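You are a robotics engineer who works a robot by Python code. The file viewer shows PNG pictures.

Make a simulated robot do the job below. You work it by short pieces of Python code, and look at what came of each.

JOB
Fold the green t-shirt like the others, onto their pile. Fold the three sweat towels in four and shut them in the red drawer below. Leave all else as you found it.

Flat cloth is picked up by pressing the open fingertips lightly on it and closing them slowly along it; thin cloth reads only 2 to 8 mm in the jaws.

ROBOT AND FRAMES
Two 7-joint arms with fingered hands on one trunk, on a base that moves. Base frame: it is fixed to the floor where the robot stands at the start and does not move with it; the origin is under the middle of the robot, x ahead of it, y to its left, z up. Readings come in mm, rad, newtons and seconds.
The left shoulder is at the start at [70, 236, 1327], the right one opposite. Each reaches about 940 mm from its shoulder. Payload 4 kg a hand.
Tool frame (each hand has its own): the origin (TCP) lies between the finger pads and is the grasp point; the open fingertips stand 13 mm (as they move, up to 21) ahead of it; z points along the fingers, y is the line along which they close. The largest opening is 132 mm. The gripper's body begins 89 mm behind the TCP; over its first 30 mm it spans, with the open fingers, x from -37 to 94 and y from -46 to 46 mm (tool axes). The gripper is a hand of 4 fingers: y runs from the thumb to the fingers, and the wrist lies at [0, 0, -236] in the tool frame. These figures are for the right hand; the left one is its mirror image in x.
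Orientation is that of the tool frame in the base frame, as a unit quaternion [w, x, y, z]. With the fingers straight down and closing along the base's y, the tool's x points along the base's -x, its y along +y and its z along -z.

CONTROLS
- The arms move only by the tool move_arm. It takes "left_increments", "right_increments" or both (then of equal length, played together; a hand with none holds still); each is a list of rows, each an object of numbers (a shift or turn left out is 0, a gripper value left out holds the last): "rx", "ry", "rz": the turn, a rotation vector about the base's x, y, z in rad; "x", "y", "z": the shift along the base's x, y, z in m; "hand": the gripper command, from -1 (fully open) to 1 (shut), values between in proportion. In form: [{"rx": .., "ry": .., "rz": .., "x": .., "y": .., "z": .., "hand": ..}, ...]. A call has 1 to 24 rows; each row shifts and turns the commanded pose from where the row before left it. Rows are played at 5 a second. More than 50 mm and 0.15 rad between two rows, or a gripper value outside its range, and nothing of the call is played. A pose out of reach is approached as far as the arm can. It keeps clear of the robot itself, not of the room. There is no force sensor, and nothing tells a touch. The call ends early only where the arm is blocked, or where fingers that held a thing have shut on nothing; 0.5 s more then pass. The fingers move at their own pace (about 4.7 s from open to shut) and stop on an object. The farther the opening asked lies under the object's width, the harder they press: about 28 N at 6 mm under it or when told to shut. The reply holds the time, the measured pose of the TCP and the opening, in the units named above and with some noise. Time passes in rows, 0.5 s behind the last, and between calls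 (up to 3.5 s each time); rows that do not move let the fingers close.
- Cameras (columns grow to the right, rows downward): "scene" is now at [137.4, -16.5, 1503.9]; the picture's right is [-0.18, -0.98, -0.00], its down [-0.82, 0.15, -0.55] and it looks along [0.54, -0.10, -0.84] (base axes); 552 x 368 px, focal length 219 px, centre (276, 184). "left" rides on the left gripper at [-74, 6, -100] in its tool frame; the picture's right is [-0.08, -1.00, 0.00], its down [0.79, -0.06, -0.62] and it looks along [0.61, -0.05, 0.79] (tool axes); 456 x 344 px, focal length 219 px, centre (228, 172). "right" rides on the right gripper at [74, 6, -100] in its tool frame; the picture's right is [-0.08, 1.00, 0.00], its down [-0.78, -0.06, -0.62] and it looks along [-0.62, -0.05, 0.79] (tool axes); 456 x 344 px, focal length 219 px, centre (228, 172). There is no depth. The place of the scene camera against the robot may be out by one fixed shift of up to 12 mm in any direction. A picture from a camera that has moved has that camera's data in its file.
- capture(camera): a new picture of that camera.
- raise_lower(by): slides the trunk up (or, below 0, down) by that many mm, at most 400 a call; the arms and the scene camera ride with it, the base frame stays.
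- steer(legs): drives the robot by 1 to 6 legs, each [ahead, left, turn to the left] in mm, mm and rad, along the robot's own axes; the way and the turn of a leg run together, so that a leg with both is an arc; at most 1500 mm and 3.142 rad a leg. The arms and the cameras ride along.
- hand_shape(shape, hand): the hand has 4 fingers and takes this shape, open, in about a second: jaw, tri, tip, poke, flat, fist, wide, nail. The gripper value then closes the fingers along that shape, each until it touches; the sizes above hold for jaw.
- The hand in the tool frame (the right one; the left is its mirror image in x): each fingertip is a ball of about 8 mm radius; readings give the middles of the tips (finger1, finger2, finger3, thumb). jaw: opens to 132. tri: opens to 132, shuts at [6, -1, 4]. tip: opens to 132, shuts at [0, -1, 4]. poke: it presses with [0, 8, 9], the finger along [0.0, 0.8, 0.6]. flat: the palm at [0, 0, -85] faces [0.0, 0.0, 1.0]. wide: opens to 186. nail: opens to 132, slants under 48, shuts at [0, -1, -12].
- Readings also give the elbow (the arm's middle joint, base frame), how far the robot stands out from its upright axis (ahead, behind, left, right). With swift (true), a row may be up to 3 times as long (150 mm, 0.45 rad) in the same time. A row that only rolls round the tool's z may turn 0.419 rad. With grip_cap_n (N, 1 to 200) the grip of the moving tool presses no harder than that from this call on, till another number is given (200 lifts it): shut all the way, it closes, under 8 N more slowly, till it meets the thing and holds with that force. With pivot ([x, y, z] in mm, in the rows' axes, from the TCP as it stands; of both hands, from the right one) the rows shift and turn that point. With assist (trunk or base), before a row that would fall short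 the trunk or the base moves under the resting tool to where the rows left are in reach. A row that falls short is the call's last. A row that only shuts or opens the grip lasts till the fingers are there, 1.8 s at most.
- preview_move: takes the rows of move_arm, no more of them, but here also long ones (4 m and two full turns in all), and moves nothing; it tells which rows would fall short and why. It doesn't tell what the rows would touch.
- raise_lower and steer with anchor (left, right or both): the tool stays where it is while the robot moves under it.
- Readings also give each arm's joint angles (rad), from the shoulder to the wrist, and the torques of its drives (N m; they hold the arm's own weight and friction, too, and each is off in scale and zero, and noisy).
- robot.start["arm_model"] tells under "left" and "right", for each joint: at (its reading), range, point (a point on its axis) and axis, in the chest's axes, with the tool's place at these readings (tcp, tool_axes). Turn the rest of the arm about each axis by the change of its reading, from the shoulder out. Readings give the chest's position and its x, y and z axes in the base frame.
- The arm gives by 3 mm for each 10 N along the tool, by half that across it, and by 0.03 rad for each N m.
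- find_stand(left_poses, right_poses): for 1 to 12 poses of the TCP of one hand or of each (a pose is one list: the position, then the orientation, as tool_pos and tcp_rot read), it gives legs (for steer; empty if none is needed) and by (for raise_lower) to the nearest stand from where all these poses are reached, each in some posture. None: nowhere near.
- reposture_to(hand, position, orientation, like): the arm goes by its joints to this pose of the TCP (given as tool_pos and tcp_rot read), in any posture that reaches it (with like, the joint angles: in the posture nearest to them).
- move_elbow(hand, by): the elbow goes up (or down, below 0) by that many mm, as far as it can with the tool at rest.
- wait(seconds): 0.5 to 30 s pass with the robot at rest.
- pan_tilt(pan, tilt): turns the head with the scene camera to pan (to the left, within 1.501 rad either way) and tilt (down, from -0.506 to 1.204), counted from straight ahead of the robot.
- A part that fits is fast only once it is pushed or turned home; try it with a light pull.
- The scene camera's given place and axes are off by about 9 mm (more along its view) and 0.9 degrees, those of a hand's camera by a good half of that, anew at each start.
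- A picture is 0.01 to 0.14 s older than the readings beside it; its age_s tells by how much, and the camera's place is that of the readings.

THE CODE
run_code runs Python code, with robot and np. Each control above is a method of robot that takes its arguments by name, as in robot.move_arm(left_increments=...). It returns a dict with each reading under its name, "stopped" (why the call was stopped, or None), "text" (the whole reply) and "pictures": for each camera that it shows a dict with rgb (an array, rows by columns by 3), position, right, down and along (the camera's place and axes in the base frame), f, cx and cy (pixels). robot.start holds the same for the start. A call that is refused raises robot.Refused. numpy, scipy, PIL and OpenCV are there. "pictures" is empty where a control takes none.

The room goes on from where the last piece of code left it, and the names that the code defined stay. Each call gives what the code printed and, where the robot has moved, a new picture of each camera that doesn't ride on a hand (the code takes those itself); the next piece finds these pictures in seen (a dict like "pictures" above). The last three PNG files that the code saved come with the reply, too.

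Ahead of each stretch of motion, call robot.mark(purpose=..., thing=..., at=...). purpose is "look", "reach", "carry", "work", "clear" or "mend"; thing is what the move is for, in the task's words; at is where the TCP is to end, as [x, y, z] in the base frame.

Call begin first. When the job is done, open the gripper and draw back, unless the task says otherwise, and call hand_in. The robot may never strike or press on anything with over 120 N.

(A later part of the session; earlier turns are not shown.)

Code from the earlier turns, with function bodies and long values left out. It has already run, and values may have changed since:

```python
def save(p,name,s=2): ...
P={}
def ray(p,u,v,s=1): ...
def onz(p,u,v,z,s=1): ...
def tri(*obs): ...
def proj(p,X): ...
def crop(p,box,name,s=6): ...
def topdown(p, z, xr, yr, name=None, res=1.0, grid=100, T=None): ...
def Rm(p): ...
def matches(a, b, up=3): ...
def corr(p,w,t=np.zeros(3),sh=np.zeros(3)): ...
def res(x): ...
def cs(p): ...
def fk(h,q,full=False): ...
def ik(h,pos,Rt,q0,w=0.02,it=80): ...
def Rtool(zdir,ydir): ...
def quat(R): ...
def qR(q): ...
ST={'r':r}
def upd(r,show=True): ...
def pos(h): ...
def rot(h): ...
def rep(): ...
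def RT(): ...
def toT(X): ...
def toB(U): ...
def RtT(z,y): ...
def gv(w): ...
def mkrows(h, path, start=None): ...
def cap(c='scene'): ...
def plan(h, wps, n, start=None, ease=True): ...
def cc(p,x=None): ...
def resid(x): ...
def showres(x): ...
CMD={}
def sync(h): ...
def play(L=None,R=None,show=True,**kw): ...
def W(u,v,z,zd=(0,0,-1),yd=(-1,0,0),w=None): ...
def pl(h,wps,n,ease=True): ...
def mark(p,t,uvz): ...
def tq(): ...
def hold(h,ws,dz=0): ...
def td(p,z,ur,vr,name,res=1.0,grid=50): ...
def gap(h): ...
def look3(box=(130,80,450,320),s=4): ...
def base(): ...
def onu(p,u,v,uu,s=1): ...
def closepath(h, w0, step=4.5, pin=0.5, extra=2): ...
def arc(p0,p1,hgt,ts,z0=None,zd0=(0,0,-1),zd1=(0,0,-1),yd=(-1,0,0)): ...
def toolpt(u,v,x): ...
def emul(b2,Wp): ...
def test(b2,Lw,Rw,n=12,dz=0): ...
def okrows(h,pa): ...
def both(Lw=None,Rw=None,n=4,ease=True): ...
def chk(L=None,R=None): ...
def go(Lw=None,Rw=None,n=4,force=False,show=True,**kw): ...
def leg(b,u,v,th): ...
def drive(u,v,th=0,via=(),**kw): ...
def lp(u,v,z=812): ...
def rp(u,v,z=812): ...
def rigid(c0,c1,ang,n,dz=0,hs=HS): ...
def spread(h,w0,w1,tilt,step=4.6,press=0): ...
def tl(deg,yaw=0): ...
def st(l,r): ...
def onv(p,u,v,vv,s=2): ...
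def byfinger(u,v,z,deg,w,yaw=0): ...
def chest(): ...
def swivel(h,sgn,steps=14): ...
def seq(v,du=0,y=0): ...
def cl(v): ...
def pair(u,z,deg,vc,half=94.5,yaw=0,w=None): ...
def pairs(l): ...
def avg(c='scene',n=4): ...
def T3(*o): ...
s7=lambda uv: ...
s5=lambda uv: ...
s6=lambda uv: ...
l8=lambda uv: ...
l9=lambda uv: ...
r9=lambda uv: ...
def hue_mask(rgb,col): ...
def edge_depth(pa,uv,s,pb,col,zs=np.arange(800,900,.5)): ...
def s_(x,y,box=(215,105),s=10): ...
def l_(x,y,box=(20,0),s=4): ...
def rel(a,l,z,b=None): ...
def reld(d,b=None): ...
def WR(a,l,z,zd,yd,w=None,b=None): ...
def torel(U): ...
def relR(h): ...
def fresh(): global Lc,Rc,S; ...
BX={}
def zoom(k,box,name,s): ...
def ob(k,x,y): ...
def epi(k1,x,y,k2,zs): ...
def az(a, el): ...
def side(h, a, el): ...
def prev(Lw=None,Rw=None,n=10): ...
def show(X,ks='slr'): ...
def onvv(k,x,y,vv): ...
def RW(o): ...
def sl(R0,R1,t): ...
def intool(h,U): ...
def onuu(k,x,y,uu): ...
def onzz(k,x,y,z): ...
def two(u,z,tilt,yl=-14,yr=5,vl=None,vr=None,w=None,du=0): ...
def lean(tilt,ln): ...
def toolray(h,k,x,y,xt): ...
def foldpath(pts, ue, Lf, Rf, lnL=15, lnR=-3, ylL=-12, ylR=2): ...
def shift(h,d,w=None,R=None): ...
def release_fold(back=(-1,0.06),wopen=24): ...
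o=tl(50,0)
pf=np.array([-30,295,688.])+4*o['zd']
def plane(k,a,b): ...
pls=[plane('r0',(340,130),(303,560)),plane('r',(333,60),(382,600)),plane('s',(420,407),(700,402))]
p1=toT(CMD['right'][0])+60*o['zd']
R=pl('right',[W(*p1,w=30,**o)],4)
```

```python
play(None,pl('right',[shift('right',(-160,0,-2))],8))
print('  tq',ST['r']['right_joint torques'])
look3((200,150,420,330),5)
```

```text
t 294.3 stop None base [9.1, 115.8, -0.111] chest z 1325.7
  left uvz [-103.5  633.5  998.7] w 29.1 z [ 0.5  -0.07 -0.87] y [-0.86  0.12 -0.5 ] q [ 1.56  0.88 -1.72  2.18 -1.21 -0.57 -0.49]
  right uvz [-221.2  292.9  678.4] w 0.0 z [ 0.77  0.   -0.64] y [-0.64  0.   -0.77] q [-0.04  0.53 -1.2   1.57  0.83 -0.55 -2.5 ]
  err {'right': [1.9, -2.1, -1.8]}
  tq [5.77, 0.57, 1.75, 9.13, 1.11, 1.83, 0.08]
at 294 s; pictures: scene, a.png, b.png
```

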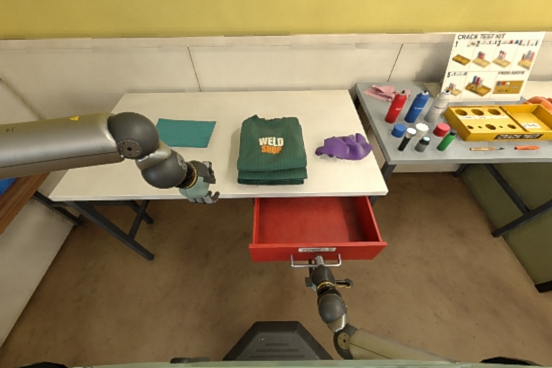

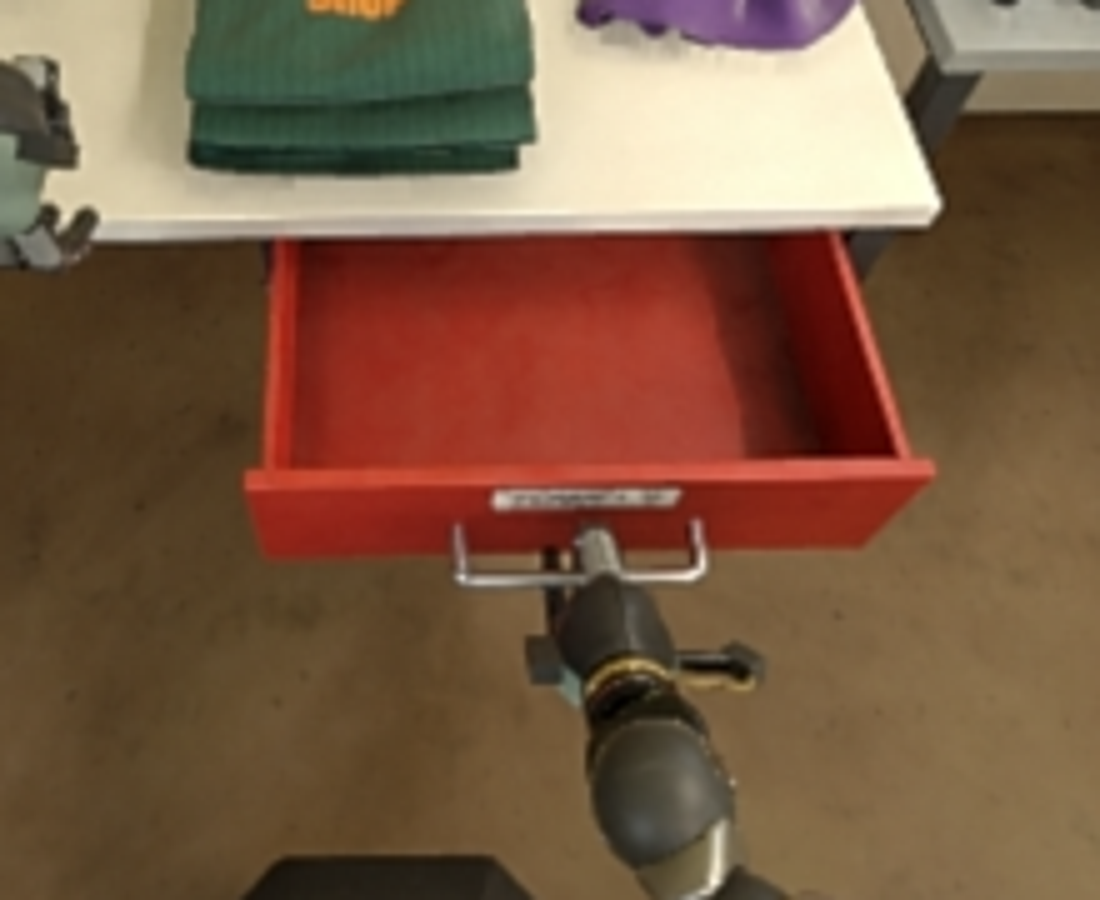

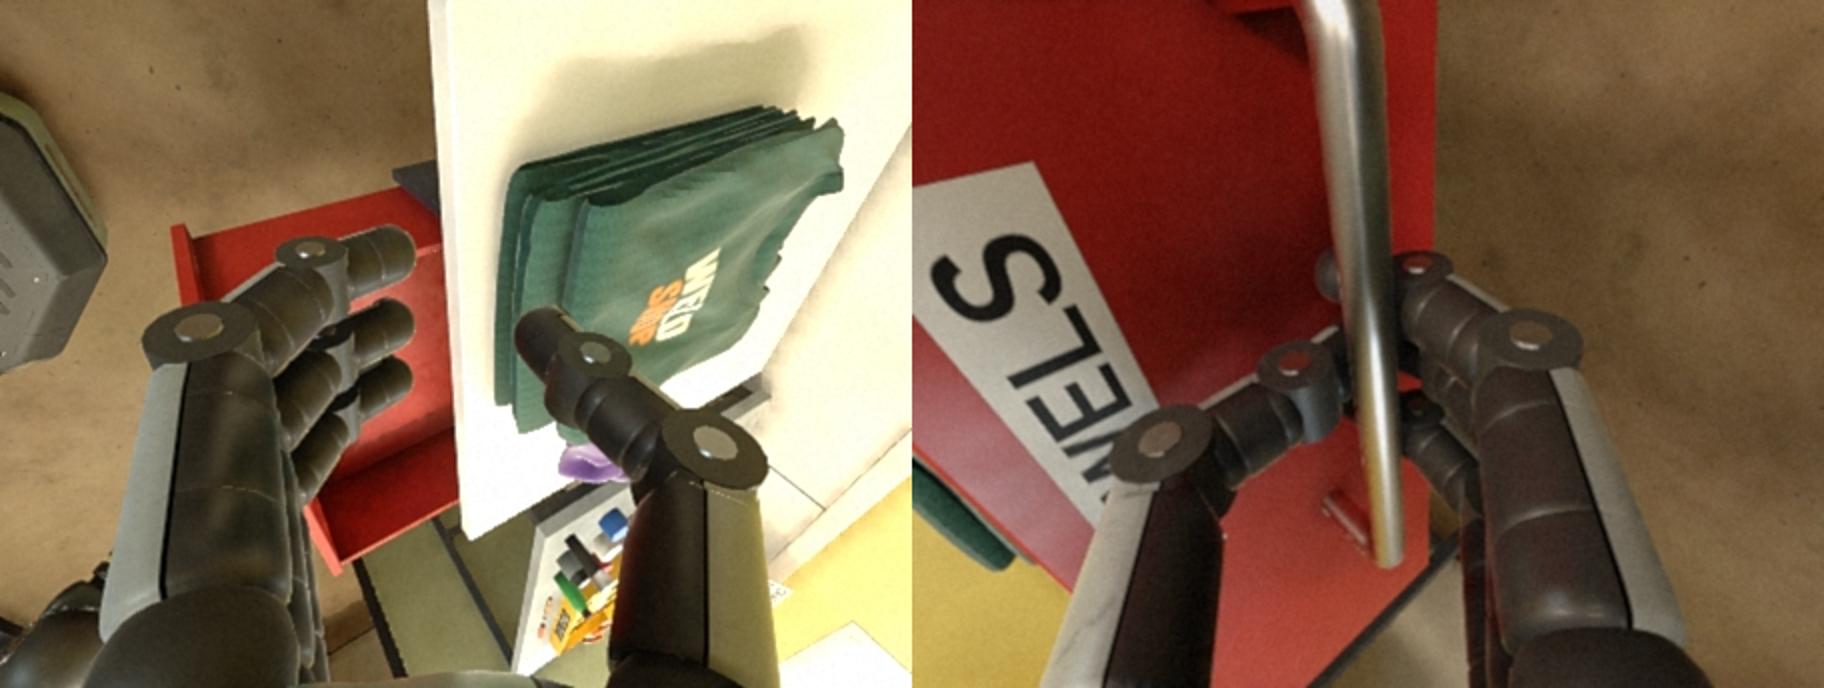

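```python
def pullstep(d,n=4):
    play(None,pl('right',[shift('right',(-d,0,0))],n),show=False)
    e=RT().T@(pos('right')-CMD['right'][0]); print(toT(pos('right')).round(1),'err',e.round(1),'tq',ST['r']['right_joint torques'],gap('right'),ST['r']['stopped']); return e
e=pullstep(50)
P['s']=cap(); zoom('s',(200,150,420,330),'a.png',5)
```

```text
[-271.9  292.9  677.9] err [ 1.2 -2.1 -2.3] tq [3.53, -0.34, 0.45, 8.87, 0.84, 1.92, 0.03] 11.9 None
at 296 s; pictures: scene, a.png
```

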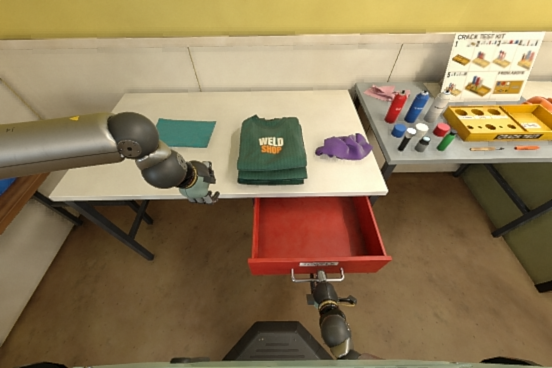

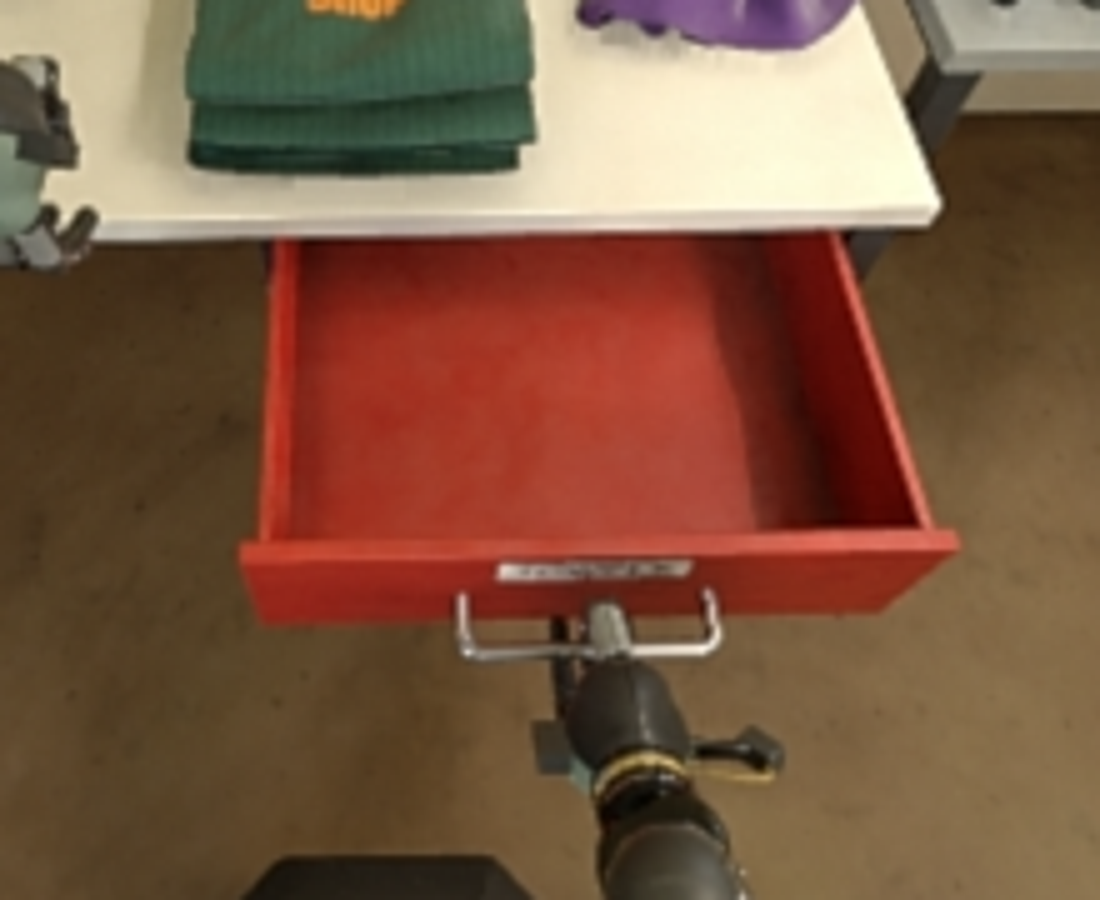

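```python
for d in (30,25,25):
    e=pullstep(d,3)
    if e[0]>4.5: break
P['s']=cap(); zoom('s',(200,170,420,350),'a.png',5)
```

```text
[-301.5  292.8  677.9] err [ 1.6 -2.2 -2.3] tq [2.13, -0.2, -0.02, 9.04, 0.76, 2.05, 0.06] 11.9 None
[-325.8  292.5  677.9] err [ 2.3 -2.5 -2.3] tq [-0.12, 0.63, -0.54, 8.48, 0.93, 2.08, 0.07] 11.9 None
[-350.9  292.5  677.5] err [ 2.2 -2.5 -2.7] tq [-0.32, 0.17, -1.31, 8.63, 0.76, 2.14, 0.12] 11.9 None
at 298 s; pictures: scene, a.png
```

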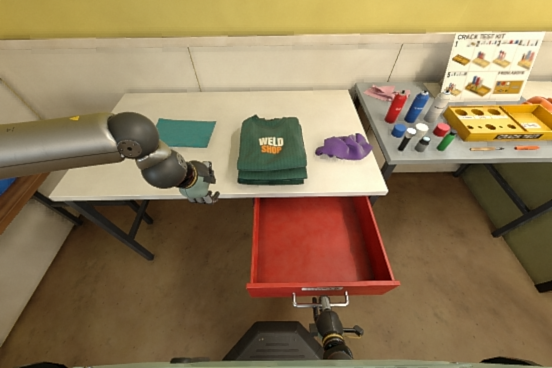

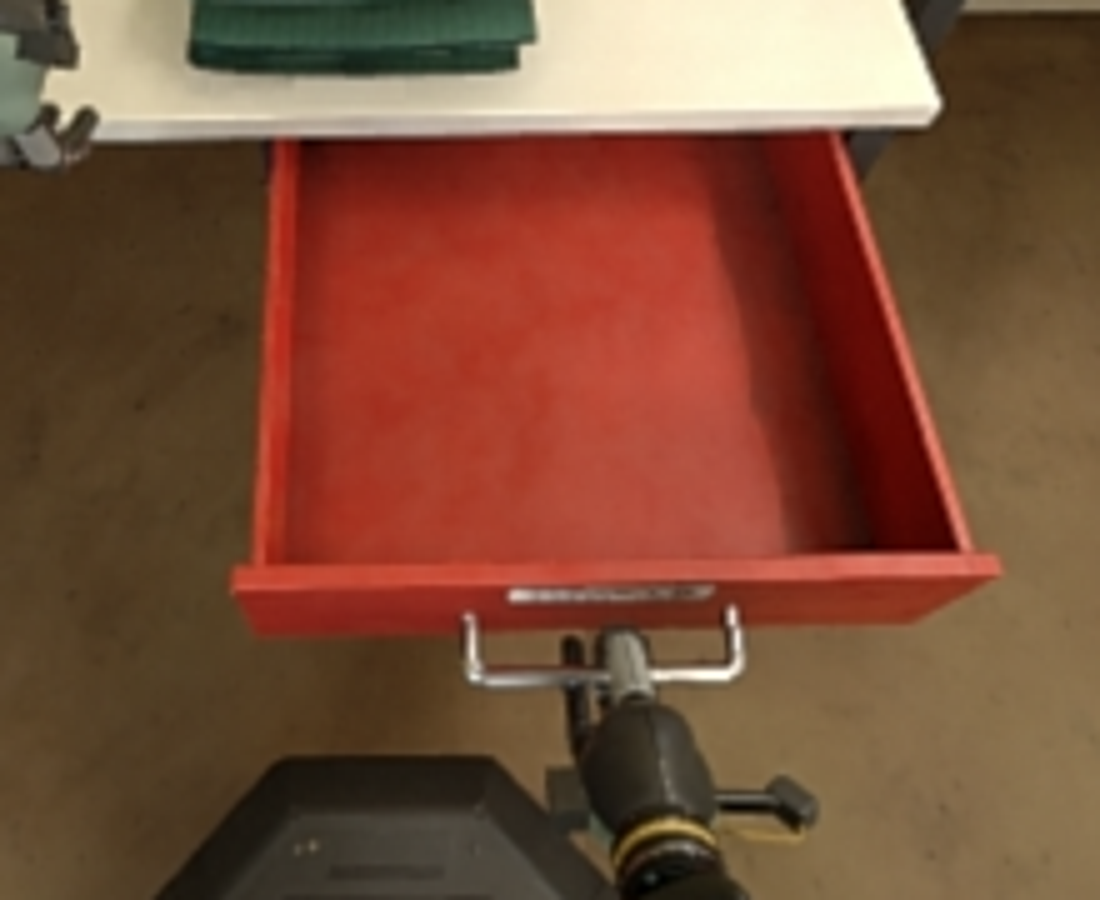

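```python
for d in (20,20):
    e=pullstep(d,3)
    if e[0]>4.8: break
fresh(); zoom('s',(200,170,420,350),'a.png',5); zoom('l',(0,60,260,344),'c.png',4)
```

```text
[-370.7  292.5  677.5] err [ 2.4 -2.5 -2.7] tq [-1.46, 0.62, -1.46, 8.94, 0.81, 1.99, 0.07] 11.9 None
[-375.1  292.2  677.6] err [18.  -2.8 -2.6] tq [-18.04, 1.03, -11.88, 7.02, -0.45, -0.9, 0.02] 12.7 None
at 300 s; pictures: scene, a.png, c.png
```

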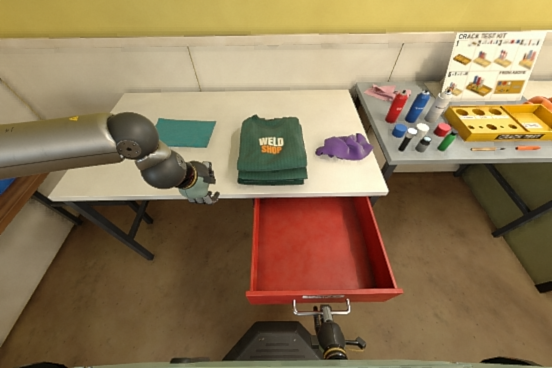

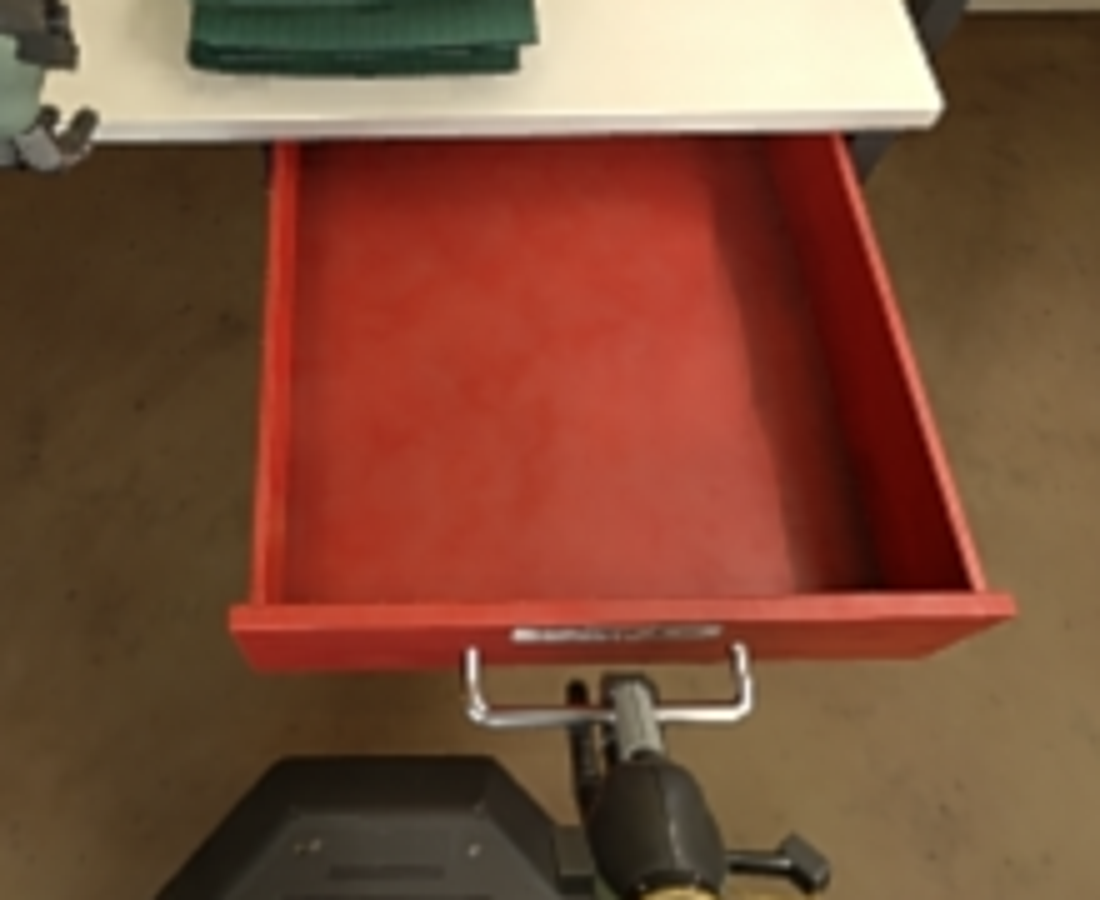

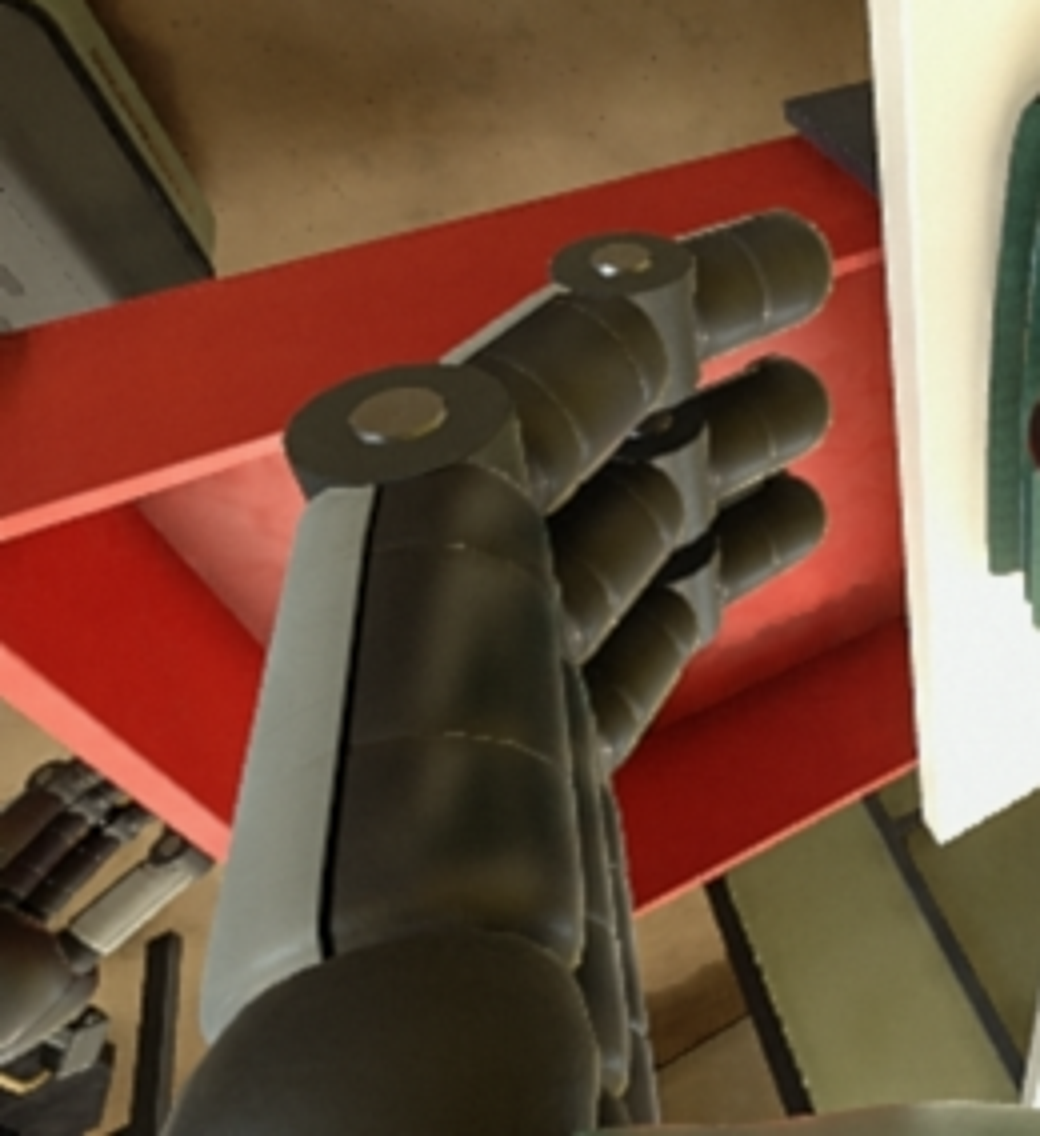

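```python
play(None,[shift('right',(10,-1,-1)),shift('right',(20,-2,-2))],show=False)
print(toT(pos('right')).round(1),(RT().T@(pos('right')-CMD['right'][0])).round(1))
print('front top inner L',onzz('s',232,605,773),'R',onzz('s',1012,593,773),'outer',onzz('s',232,628,773),onzz('s',1016,613,773))
for z in (755,765): print('side tops',z,onzz('s',272,400,z),onzz('s',905,400,z))
for z in (632,640,648): print('floor edges',z,onzz('s',289,400,z),onzz('s',828,400,z),'front floor edge',onzz('l',200,580,z),'right floor edge',onzz('l',780,670,z))
print('right wall top',[onzz('l',780,843,z).tolist() for z in (755,765)],'left',[onzz('l',150,483,z).tolist() for z in (755,765)])
```

```text
[-371.8  291.9  676.7] [ 1.3 -1.1 -1.5]
front top inner L [-341.  539.  773.] R [-340.   57.  773.] outer [-353.  538.  773.] [-351.   58.  773.]
side tops 755 [-205.  523.  755.] [-211.   78.  755.]
side tops 765 [-208.  522.  765.] [-214.   82.  765.]
floor edges 632 [-159.  522.  632.] [-165.   81.  632.] front floor edge [-342.  368.  632.] right floor edge [-54.  64. 632.]
floor edges 640 [-162.  521.  640.] [-168.   84.  640.] front floor edge [-339.  374.  640.] right floor edge [-56.  76. 640.]
floor edges 648 [-165.  520.  648.] [-171.   87.  648.] front floor edge [-336.  380.  648.] right floor edge [-58.  87. 648.]
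right wall top [[-111.0, 29.0, 755.0], [-112.0, 50.0, 765.0]] left [[-281.0, 511.0, 755.0], [-276.0, 517.0, 765.0]]
at 301 s; pictures: scene
```

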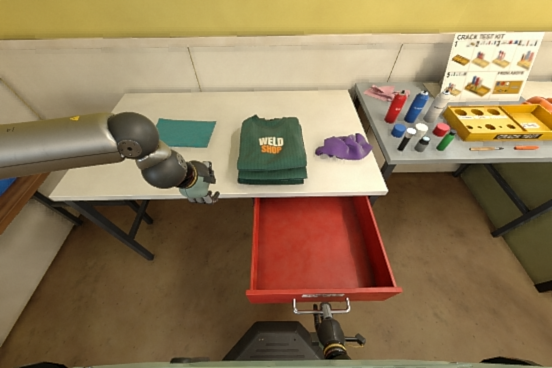

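```python
o=tl(50,0); p0=toT(CMD['right'][0])
def vert(ydeg,tiltu=0):
    a=np.radians(tiltu); return dict(zd=(np.sin(a),0,-np.cos(a)),yd=az(ydeg,0))
Rw=[W(*(p0-40*o['zd']),w=34,**o),W(-392,260,790,w=40,**tl(42,10)),W(-290,230,900,w=60,**tl(30,20)),W(-130,300,980,w=70,**tl(10,50))]
r=prev(None,Rw,14)
Lw=[W(-190,540,980,w=70,**tl(10,50))]
r=prev(Lw,Rw,14)
# from there to the pinch poses, in base-relative terms
b2=(-150,900,0)
def relW(u,v,z,o,w=None): return WR(u-b2[0],v-b2[1],z,o['zd'],o['yd'],w)
for ln in (5,8):
    Lw2=Lw+[relW(302,909,900,vert(-94.6,ln)),relW(302,909,822,vert(-94.6,ln))]
    Rw2=Rw+[relW(440,898,900,vert(-94.6,-ln)),relW(440,898,822,vert(-94.6,-ln))]
    r=prev(Lw2,Rw2,22)
```

```text
14 ['every row is in reach']
14 ['every row is in reach']
22 ['every row is in reach']
22 ['every row is in reach']
at 301 s; pictures: scene
```

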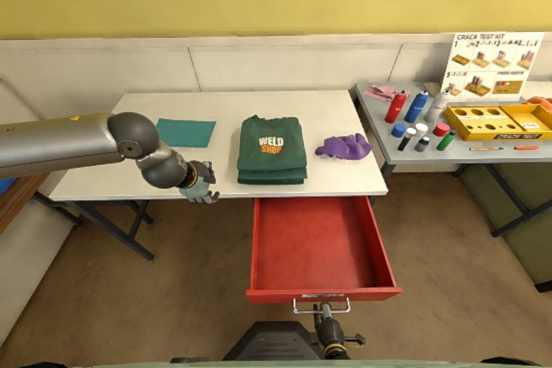

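```python
mark('clear','red drawer handle',(-130,300,980))
play(None,hold('right',[8,16,24,30,34]),show=False,grip_cap_n=16)
Rw=[W(*(p0-40*o['zd']),w=34,**o),W(-392,260,790,w=45,**tl(42,10)),W(-290,230,900,w=60,**tl(30,25)),W(-90,290,980,w=76,**tl(8,65))]
Lw=[W(-190,580,980,w=76,**tl(10,65))]
ok=go(Lw,Rw,n=14)
if ok:
    mark('reach','teal sweat towel, middle line',(370,900,980))
    drive(-150,900,0,via=[(-520,790,0)])
look3((150,80,410,300),4)
```

```text
t 309.2 stop None base [8.6, 118.3, -0.111] chest z 1325.9
  left uvz [-189.5  580.6  980.3] w 76.4 z [ 0.07  0.16 -0.98] y [-0.42 -0.89 -0.17] q [ 1.9   0.37 -2.09  2.05 -1.24  0.03  1.18]
  right uvz [-89.5 290.  979.9] w 75.6 z [ 0.06  0.13 -0.99] y [-0.42 -0.9  -0.14] q [ 1.51  0.66 -1.59  1.7  -1.38 -0.04 -1.67]
  err {'left': [0.5, 0.6, 0.3], 'right': [0.5, -0.0, -0.1]}
t 314.6 stop None base [546.7, 507.7, -0.114] chest z 1326.0
  left uvz [ 302.7 1028.8  979.4] w 76.4 z [ 0.07  0.16 -0.98] y [-0.42 -0.89 -0.17] q [ 1.9   0.37 -2.09  2.05 -1.24  0.03  1.18]
  right uvz [402.  738.2 979.5] w 75.6 z [ 0.06  0.13 -0.99] y [-0.42 -0.9  -0.14] q [ 1.51  0.66 -1.59  1.71 -1.38 -0.04 -1.67]
  base uv [-148.44   895.77    -0.003]
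at 315 s; pictures: scene, a.png, b.png
```

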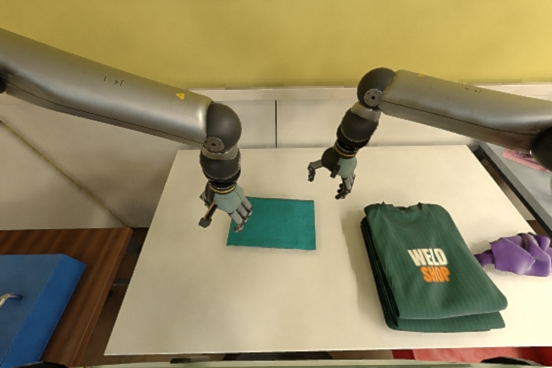

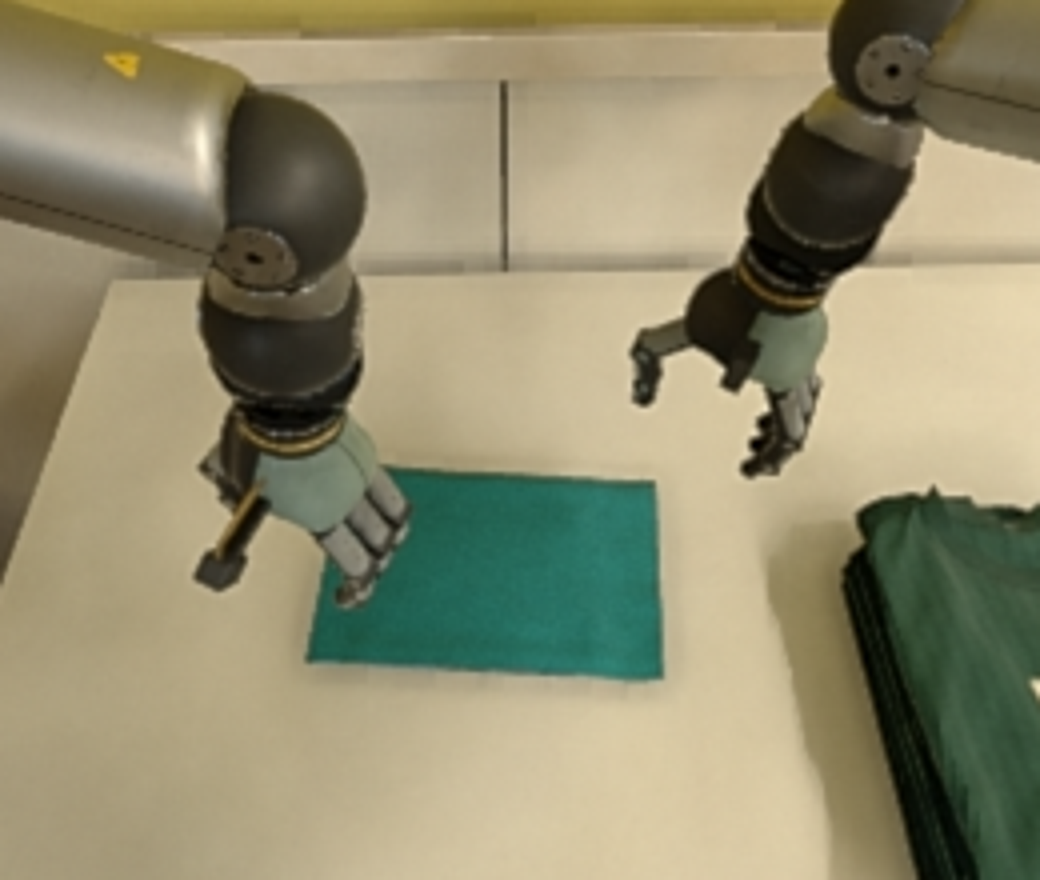

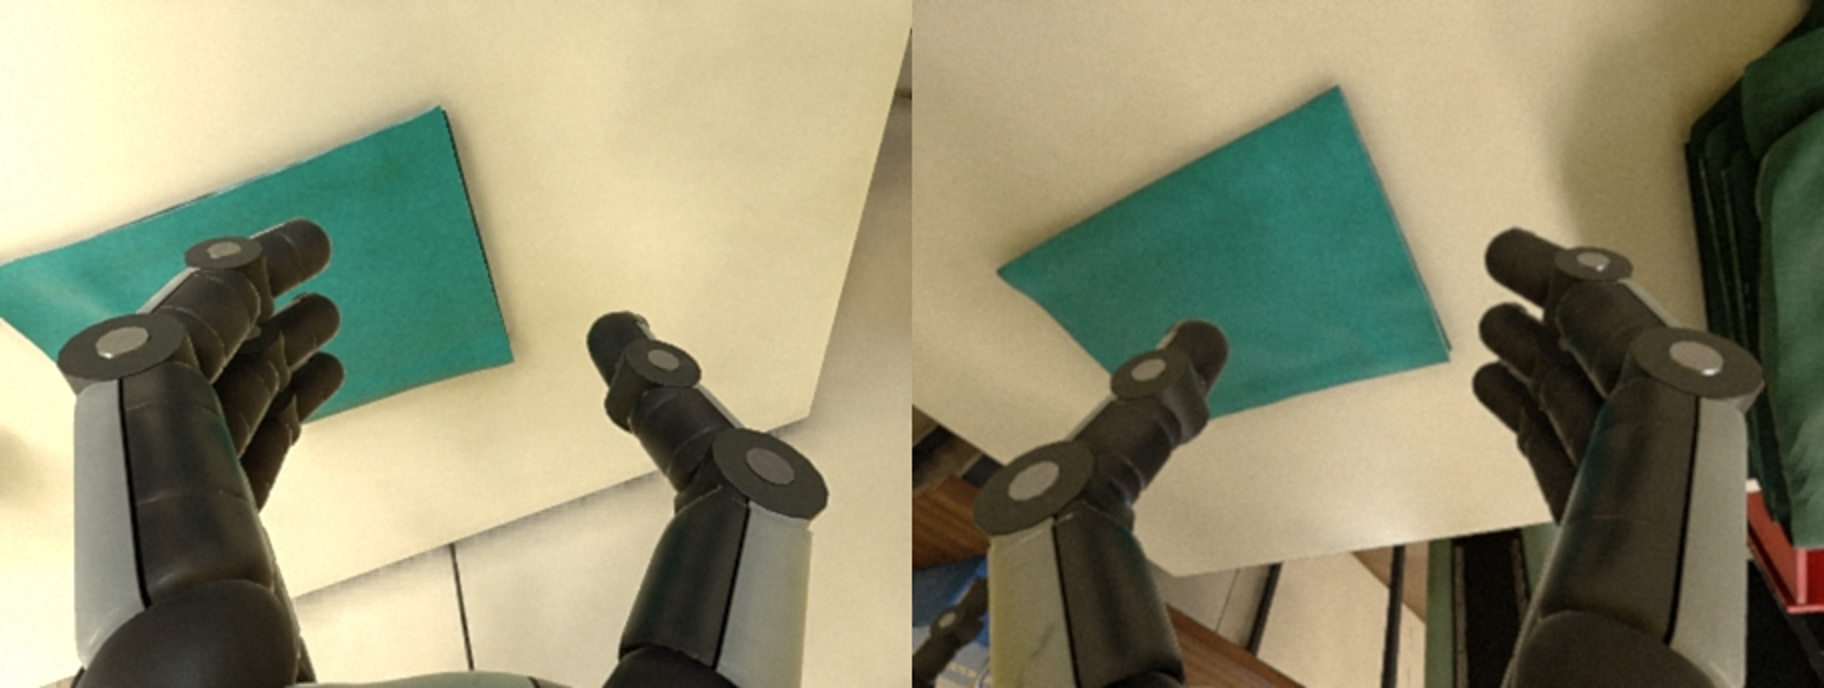

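```python
BX['s']=((150,80),4); BX['l']=((0,0),2); BX['r']=((-456,0),2)
print('NL',onzz('s',306,661,810),onzz('l',443,108,810))
print('NR',onzz('s',663,679,810),onzz('r',1449,355,810))
print('FL',onzz('l',513,361,811),onzz('r',997,271,811),T3(ob('l',513,361),ob('r',997,271)))
print('FR',onzz('s',655,481,811),onzz('r',1339,87,811),T3(ob('s',655,481),ob('r',1339,87)))
print(T3(ob('s',306,661),ob('l',443,108)),T3(ob('s',663,679),ob('r',1449,355)))
```

```text
NL [ 284. 1058.  810.] [ 284. 1055.  810.]
NR [264. 764. 810.] [263. 767. 810.]
FL [ 485. 1041.  811.] [ 478. 1053.  811.] (array([ 478., 1041.,  819.]), [0.3, 0.3])
FR [455. 748. 811.] [457. 748. 811.] (array([457., 748., 809.]), [0.2, 0.2])
(array([ 282., 1056.,  817.]), [1.3, 1.3]) (array([264., 765., 811.]), [1.2, 1.2])
at 315 s; pictures: none, as the robot has not moved
```

```python
yd=-94.4
mark('reach','teal sweat towel, middle line',(371,903,822))
Lw=[W(298,925,890,w=76,**vert(yd,6)),W(300,909,850,w=76,**vert(yd,6)),W(300,909,830,w=76,**vert(yd,6))]
Rw=[W(446,870,900,w=76,**vert(yd,-6)),W(442,898,850,w=76,**vert(yd,-6)),W(442,898,830,w=76,**vert(yd,-6))]
ok=go(Lw,Rw,n=10); tq()
look3((150,80,410,300),4)
```

```text
t 317.8 stop None base [546.7, 507.7, -0.114] chest z 1326.1
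  left uvz [299.9 908.4 830.6] w 76.4 z [ 0.1  -0.   -0.99] y [-0.08 -1.   -0.01] q [ 1.53  0.13 -2.13  1.73 -1.02 -0.23  1.51]
  right uvz [442.  897.3 831. ] w 75.6 z [-0.1   0.   -0.99] y [-0.08 -1.    0.  ] q [ 1.43 -0.16 -2.14  0.73 -1.14  0.38 -2.08]
  err {'left': [-0.1, -0.6, 0.6], 'right': [0.0, -0.7, 1.0]}
  tq left [18.37, 0.4, 7.37, 0.23, -0.08, -0.06, 0.11] [[-23.2, 46.1, 4.5], [0.0, 45.2, 5.0], [23.6, 45.9, 5.2], [-0.8, -47.9, 3.2]]
  tq right [24.47, -1.6, 4.83, -2.23, -0.61, 0.02, 0.04] [[22.5, 45.3, 5.5], [0.4, 46.0, 5.3], [-22.9, 43.9, 4.7], [0.9, -46.6, 3.8]]
at 318 s; pictures: scene, a.png, b.png
```

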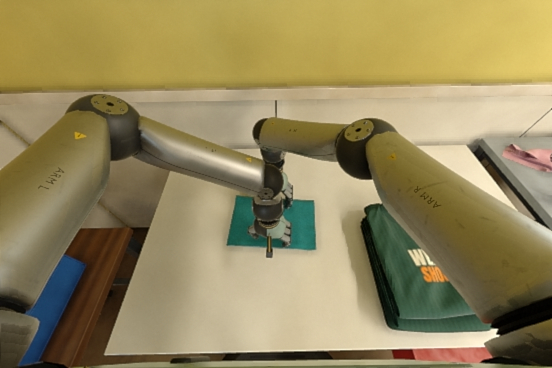

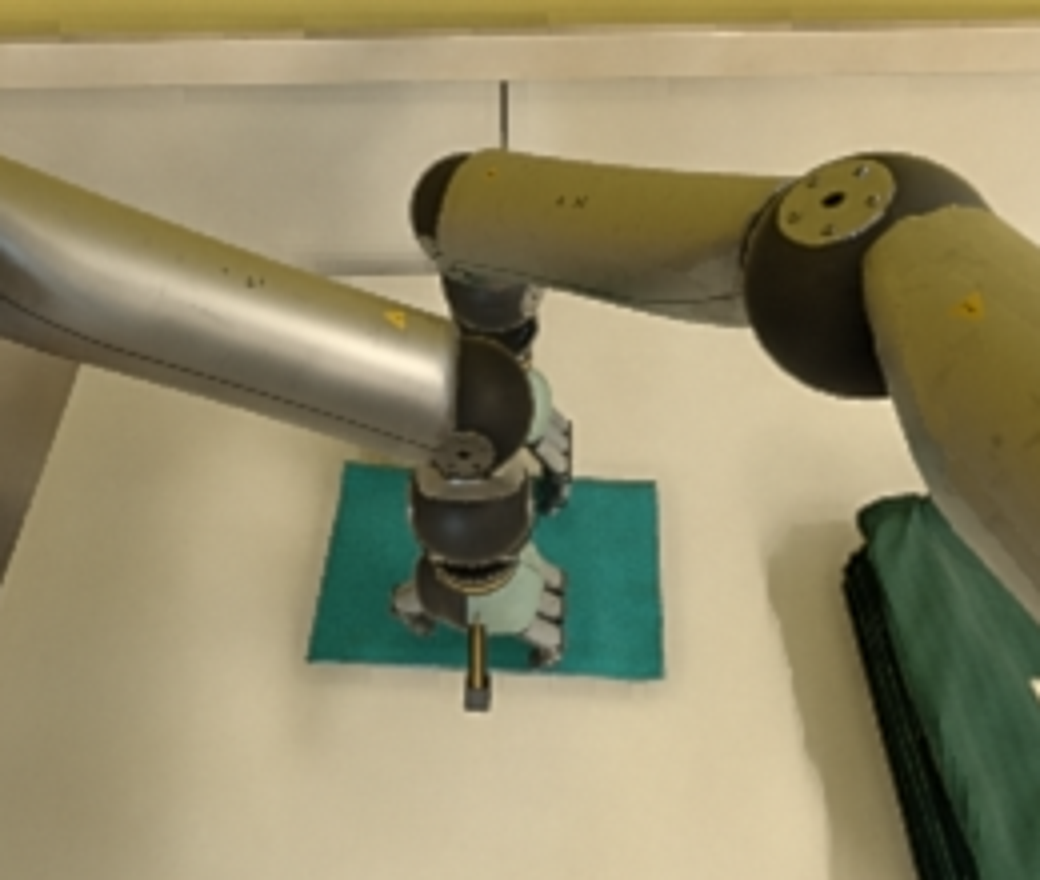

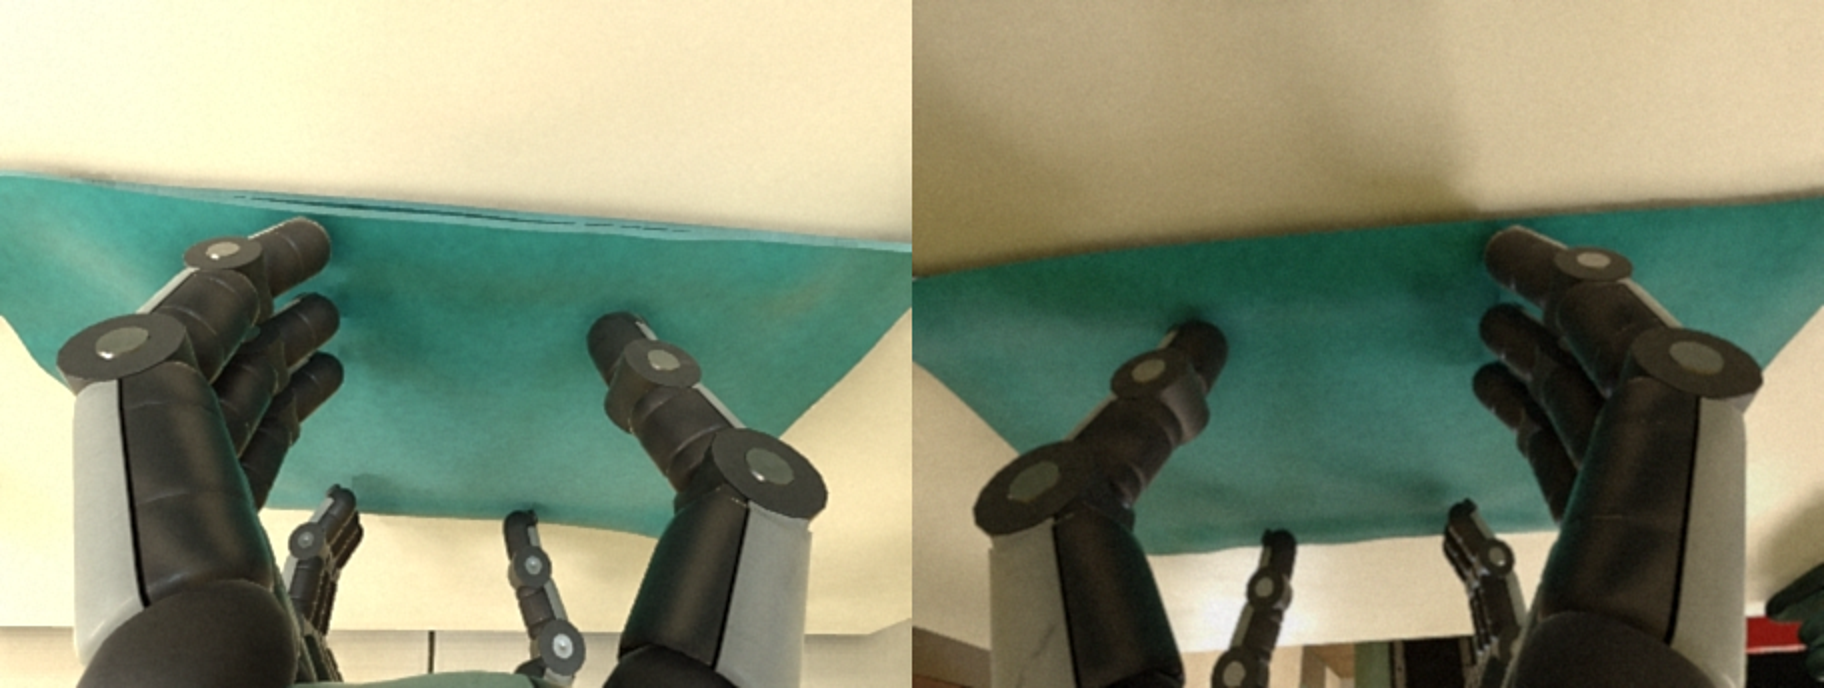

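```python
def vert2(ydeg,tiltu,ty=1.3):
    y=az(ydeg,0); a=np.radians(tiltu); z=np.array([np.sin(a),0,-np.cos(a)])+y*np.tan(np.radians(ty)); return dict(zd=z,yd=y)
oL=vert2(yd,4.5); oR=vert2(yd,-4.5)
L=pl('left',[W(300,909,821,w=76,**oL)],3); R=pl('right',[W(442,898,821,w=76,**oR)],3)
play(L,R); tq()
```

```text
t 318.9 stop None base [546.7, 507.7, -0.114] chest z 1326.4
  left uvz [299.9 908.5 823.2] w 76.4 z [ 0.08 -0.02 -1.  ] y [-0.08 -1.    0.01] q [ 1.51  0.14 -2.13  1.7  -0.99 -0.21  1.46]
  right uvz [441.8 897.9 823.4] w 75.6 z [-0.08 -0.02 -1.  ] y [-0.07 -1.    0.02] q [ 1.41 -0.17 -2.15  0.73 -1.13  0.34 -2.06]
  err {'left': [-0.1, -0.5, 2.2], 'right': [-0.2, -0.1, 2.4]}
  tq left [17.05, 1.07, 6.42, 0.49, 0.18, 0.2, 0.03] [[-23.2, 46.1, 4.5], [0.0, 45.2, 5.0], [23.6, 45.9, 5.2], [-0.8, -47.9, 3.2]]
  tq right [21.89, -1.19, 3.99, -2.36, -0.38, -0.15, 0.04] [[22.5, 45.3, 5.5], [0.4, 46.0, 5.3], [-22.9, 43.9, 4.7], [0.9, -46.6, 3.8]]
at 319 s; pictures: scene
```

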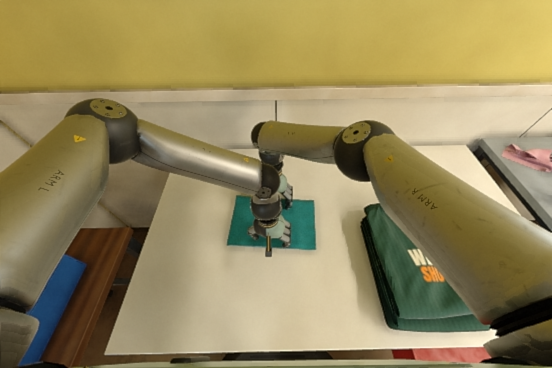

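```python
mark('work','teal sweat towel, gather the middle line',(371,903,820))
ws=[76,72,67,62,57,52,47,44]
play(hold('left',ws,-1.5),hold('right',ws,-1.5))
look3((150,80,410,300),4)
```

```text
t 322.9 stop None base [546.7, 507.6, -0.114] chest z 1326.2
  left uvz [299.9 907.5 821.6] w 31.1 z [ 0.07 -0.02 -1.  ] y [-0.08 -1.    0.02] q [ 1.51  0.14 -2.13  1.7  -0.98 -0.21  1.46]
  right uvz [442.1 896.9 821.2] w 31.9 z [-0.08 -0.03 -1.  ] y [-0.07 -1.    0.03] q [ 1.41 -0.18 -2.16  0.71 -1.13  0.35 -2.07]
  err {'left': [-0.1, -1.5, 2.1], 'right': [0.1, -1.1, 1.7]}
at 323 s; pictures: scene, a.png, b.png
```

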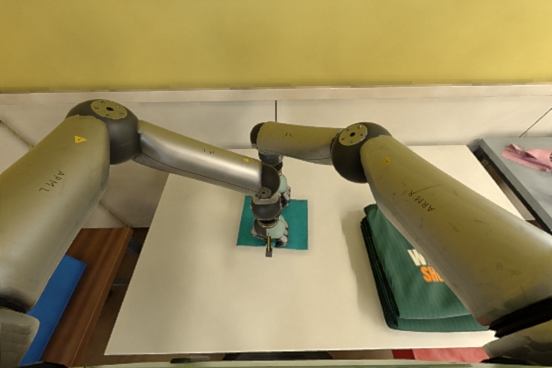

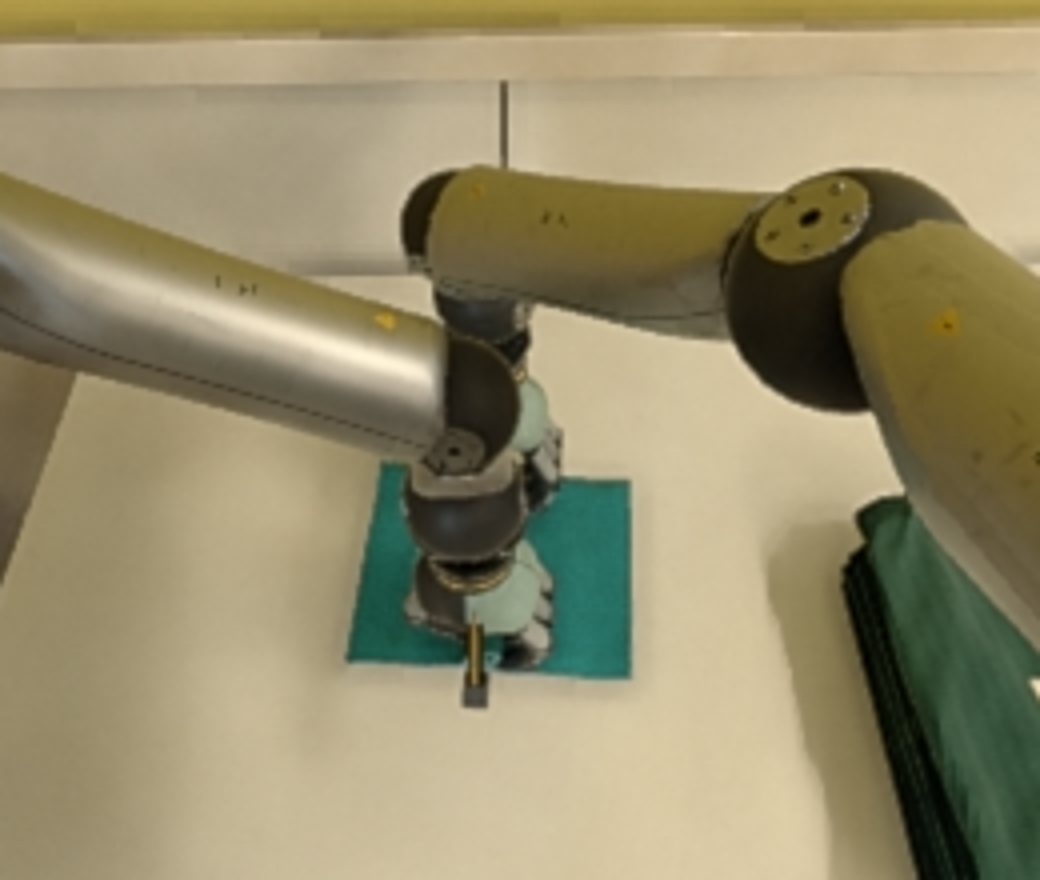

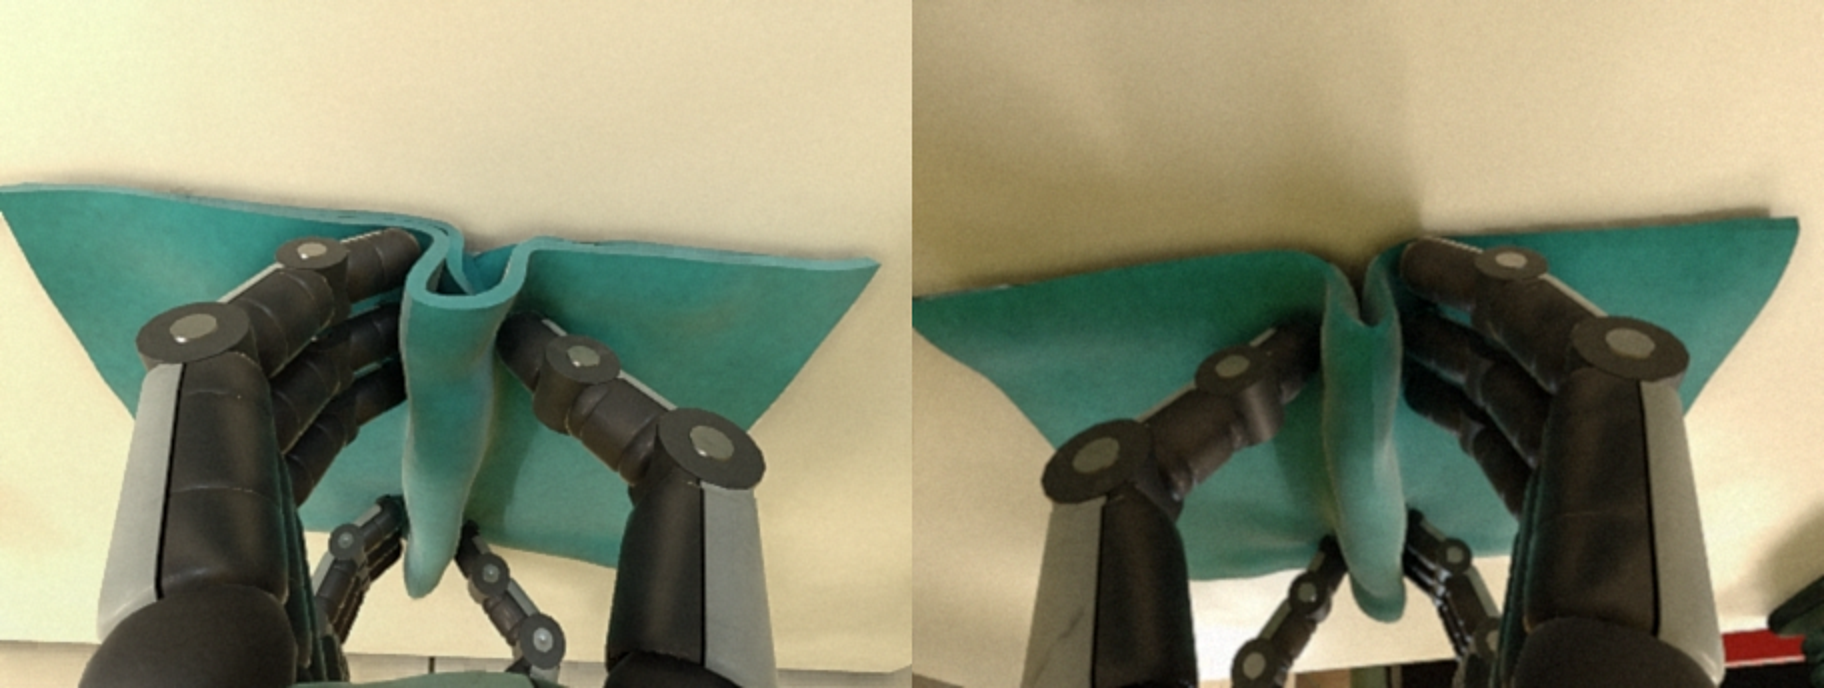

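```python
ws=[36,28,20,12,5,0,0,0]
play(hold('left',ws),hold('right',ws),show=False); print(gap('left'),gap('right'),ST['r']['left_gripper_width'],ST['r']['right_gripper_width'])
mark('work','teal sweat towel, second fold',(371,903,1000))
Lw=[W(300,909,850,**oL),W(300,909,985,**vert(yd,6))]; Rw=[W(442,898,850,**oR),W(442,898,985,**vert(yd,-6))]
ok=go(Lw,Rw,n=8); print(gap('left'),gap('right'))
look3((150,80,410,300),4)
```

```text
26.8 26.8 15.4 15.4
t 328.1 stop None base [546.7, 507.7, -0.114] chest z 1325.3
  left uvz [299.8 908.5 985.6] w 10.6 z [ 0.1   0.   -0.99] y [-0.08 -1.   -0.01] q [ 1.81  0.21 -1.93  1.96 -1.22  0.    1.65]
  right uvz [440.7 897.  985.3] w 12.0 z [-0.11 -0.   -0.99] y [-0.07 -1.    0.01] q [ 1.75 -0.05 -2.06  1.06 -1.26  0.49 -1.95]
  err {'left': [-0.2, -0.5, 0.6], 'right': [-1.3, -1.0, 0.3]}
26.3 26.6
at 328 s; pictures: scene, a.png, b.png
```

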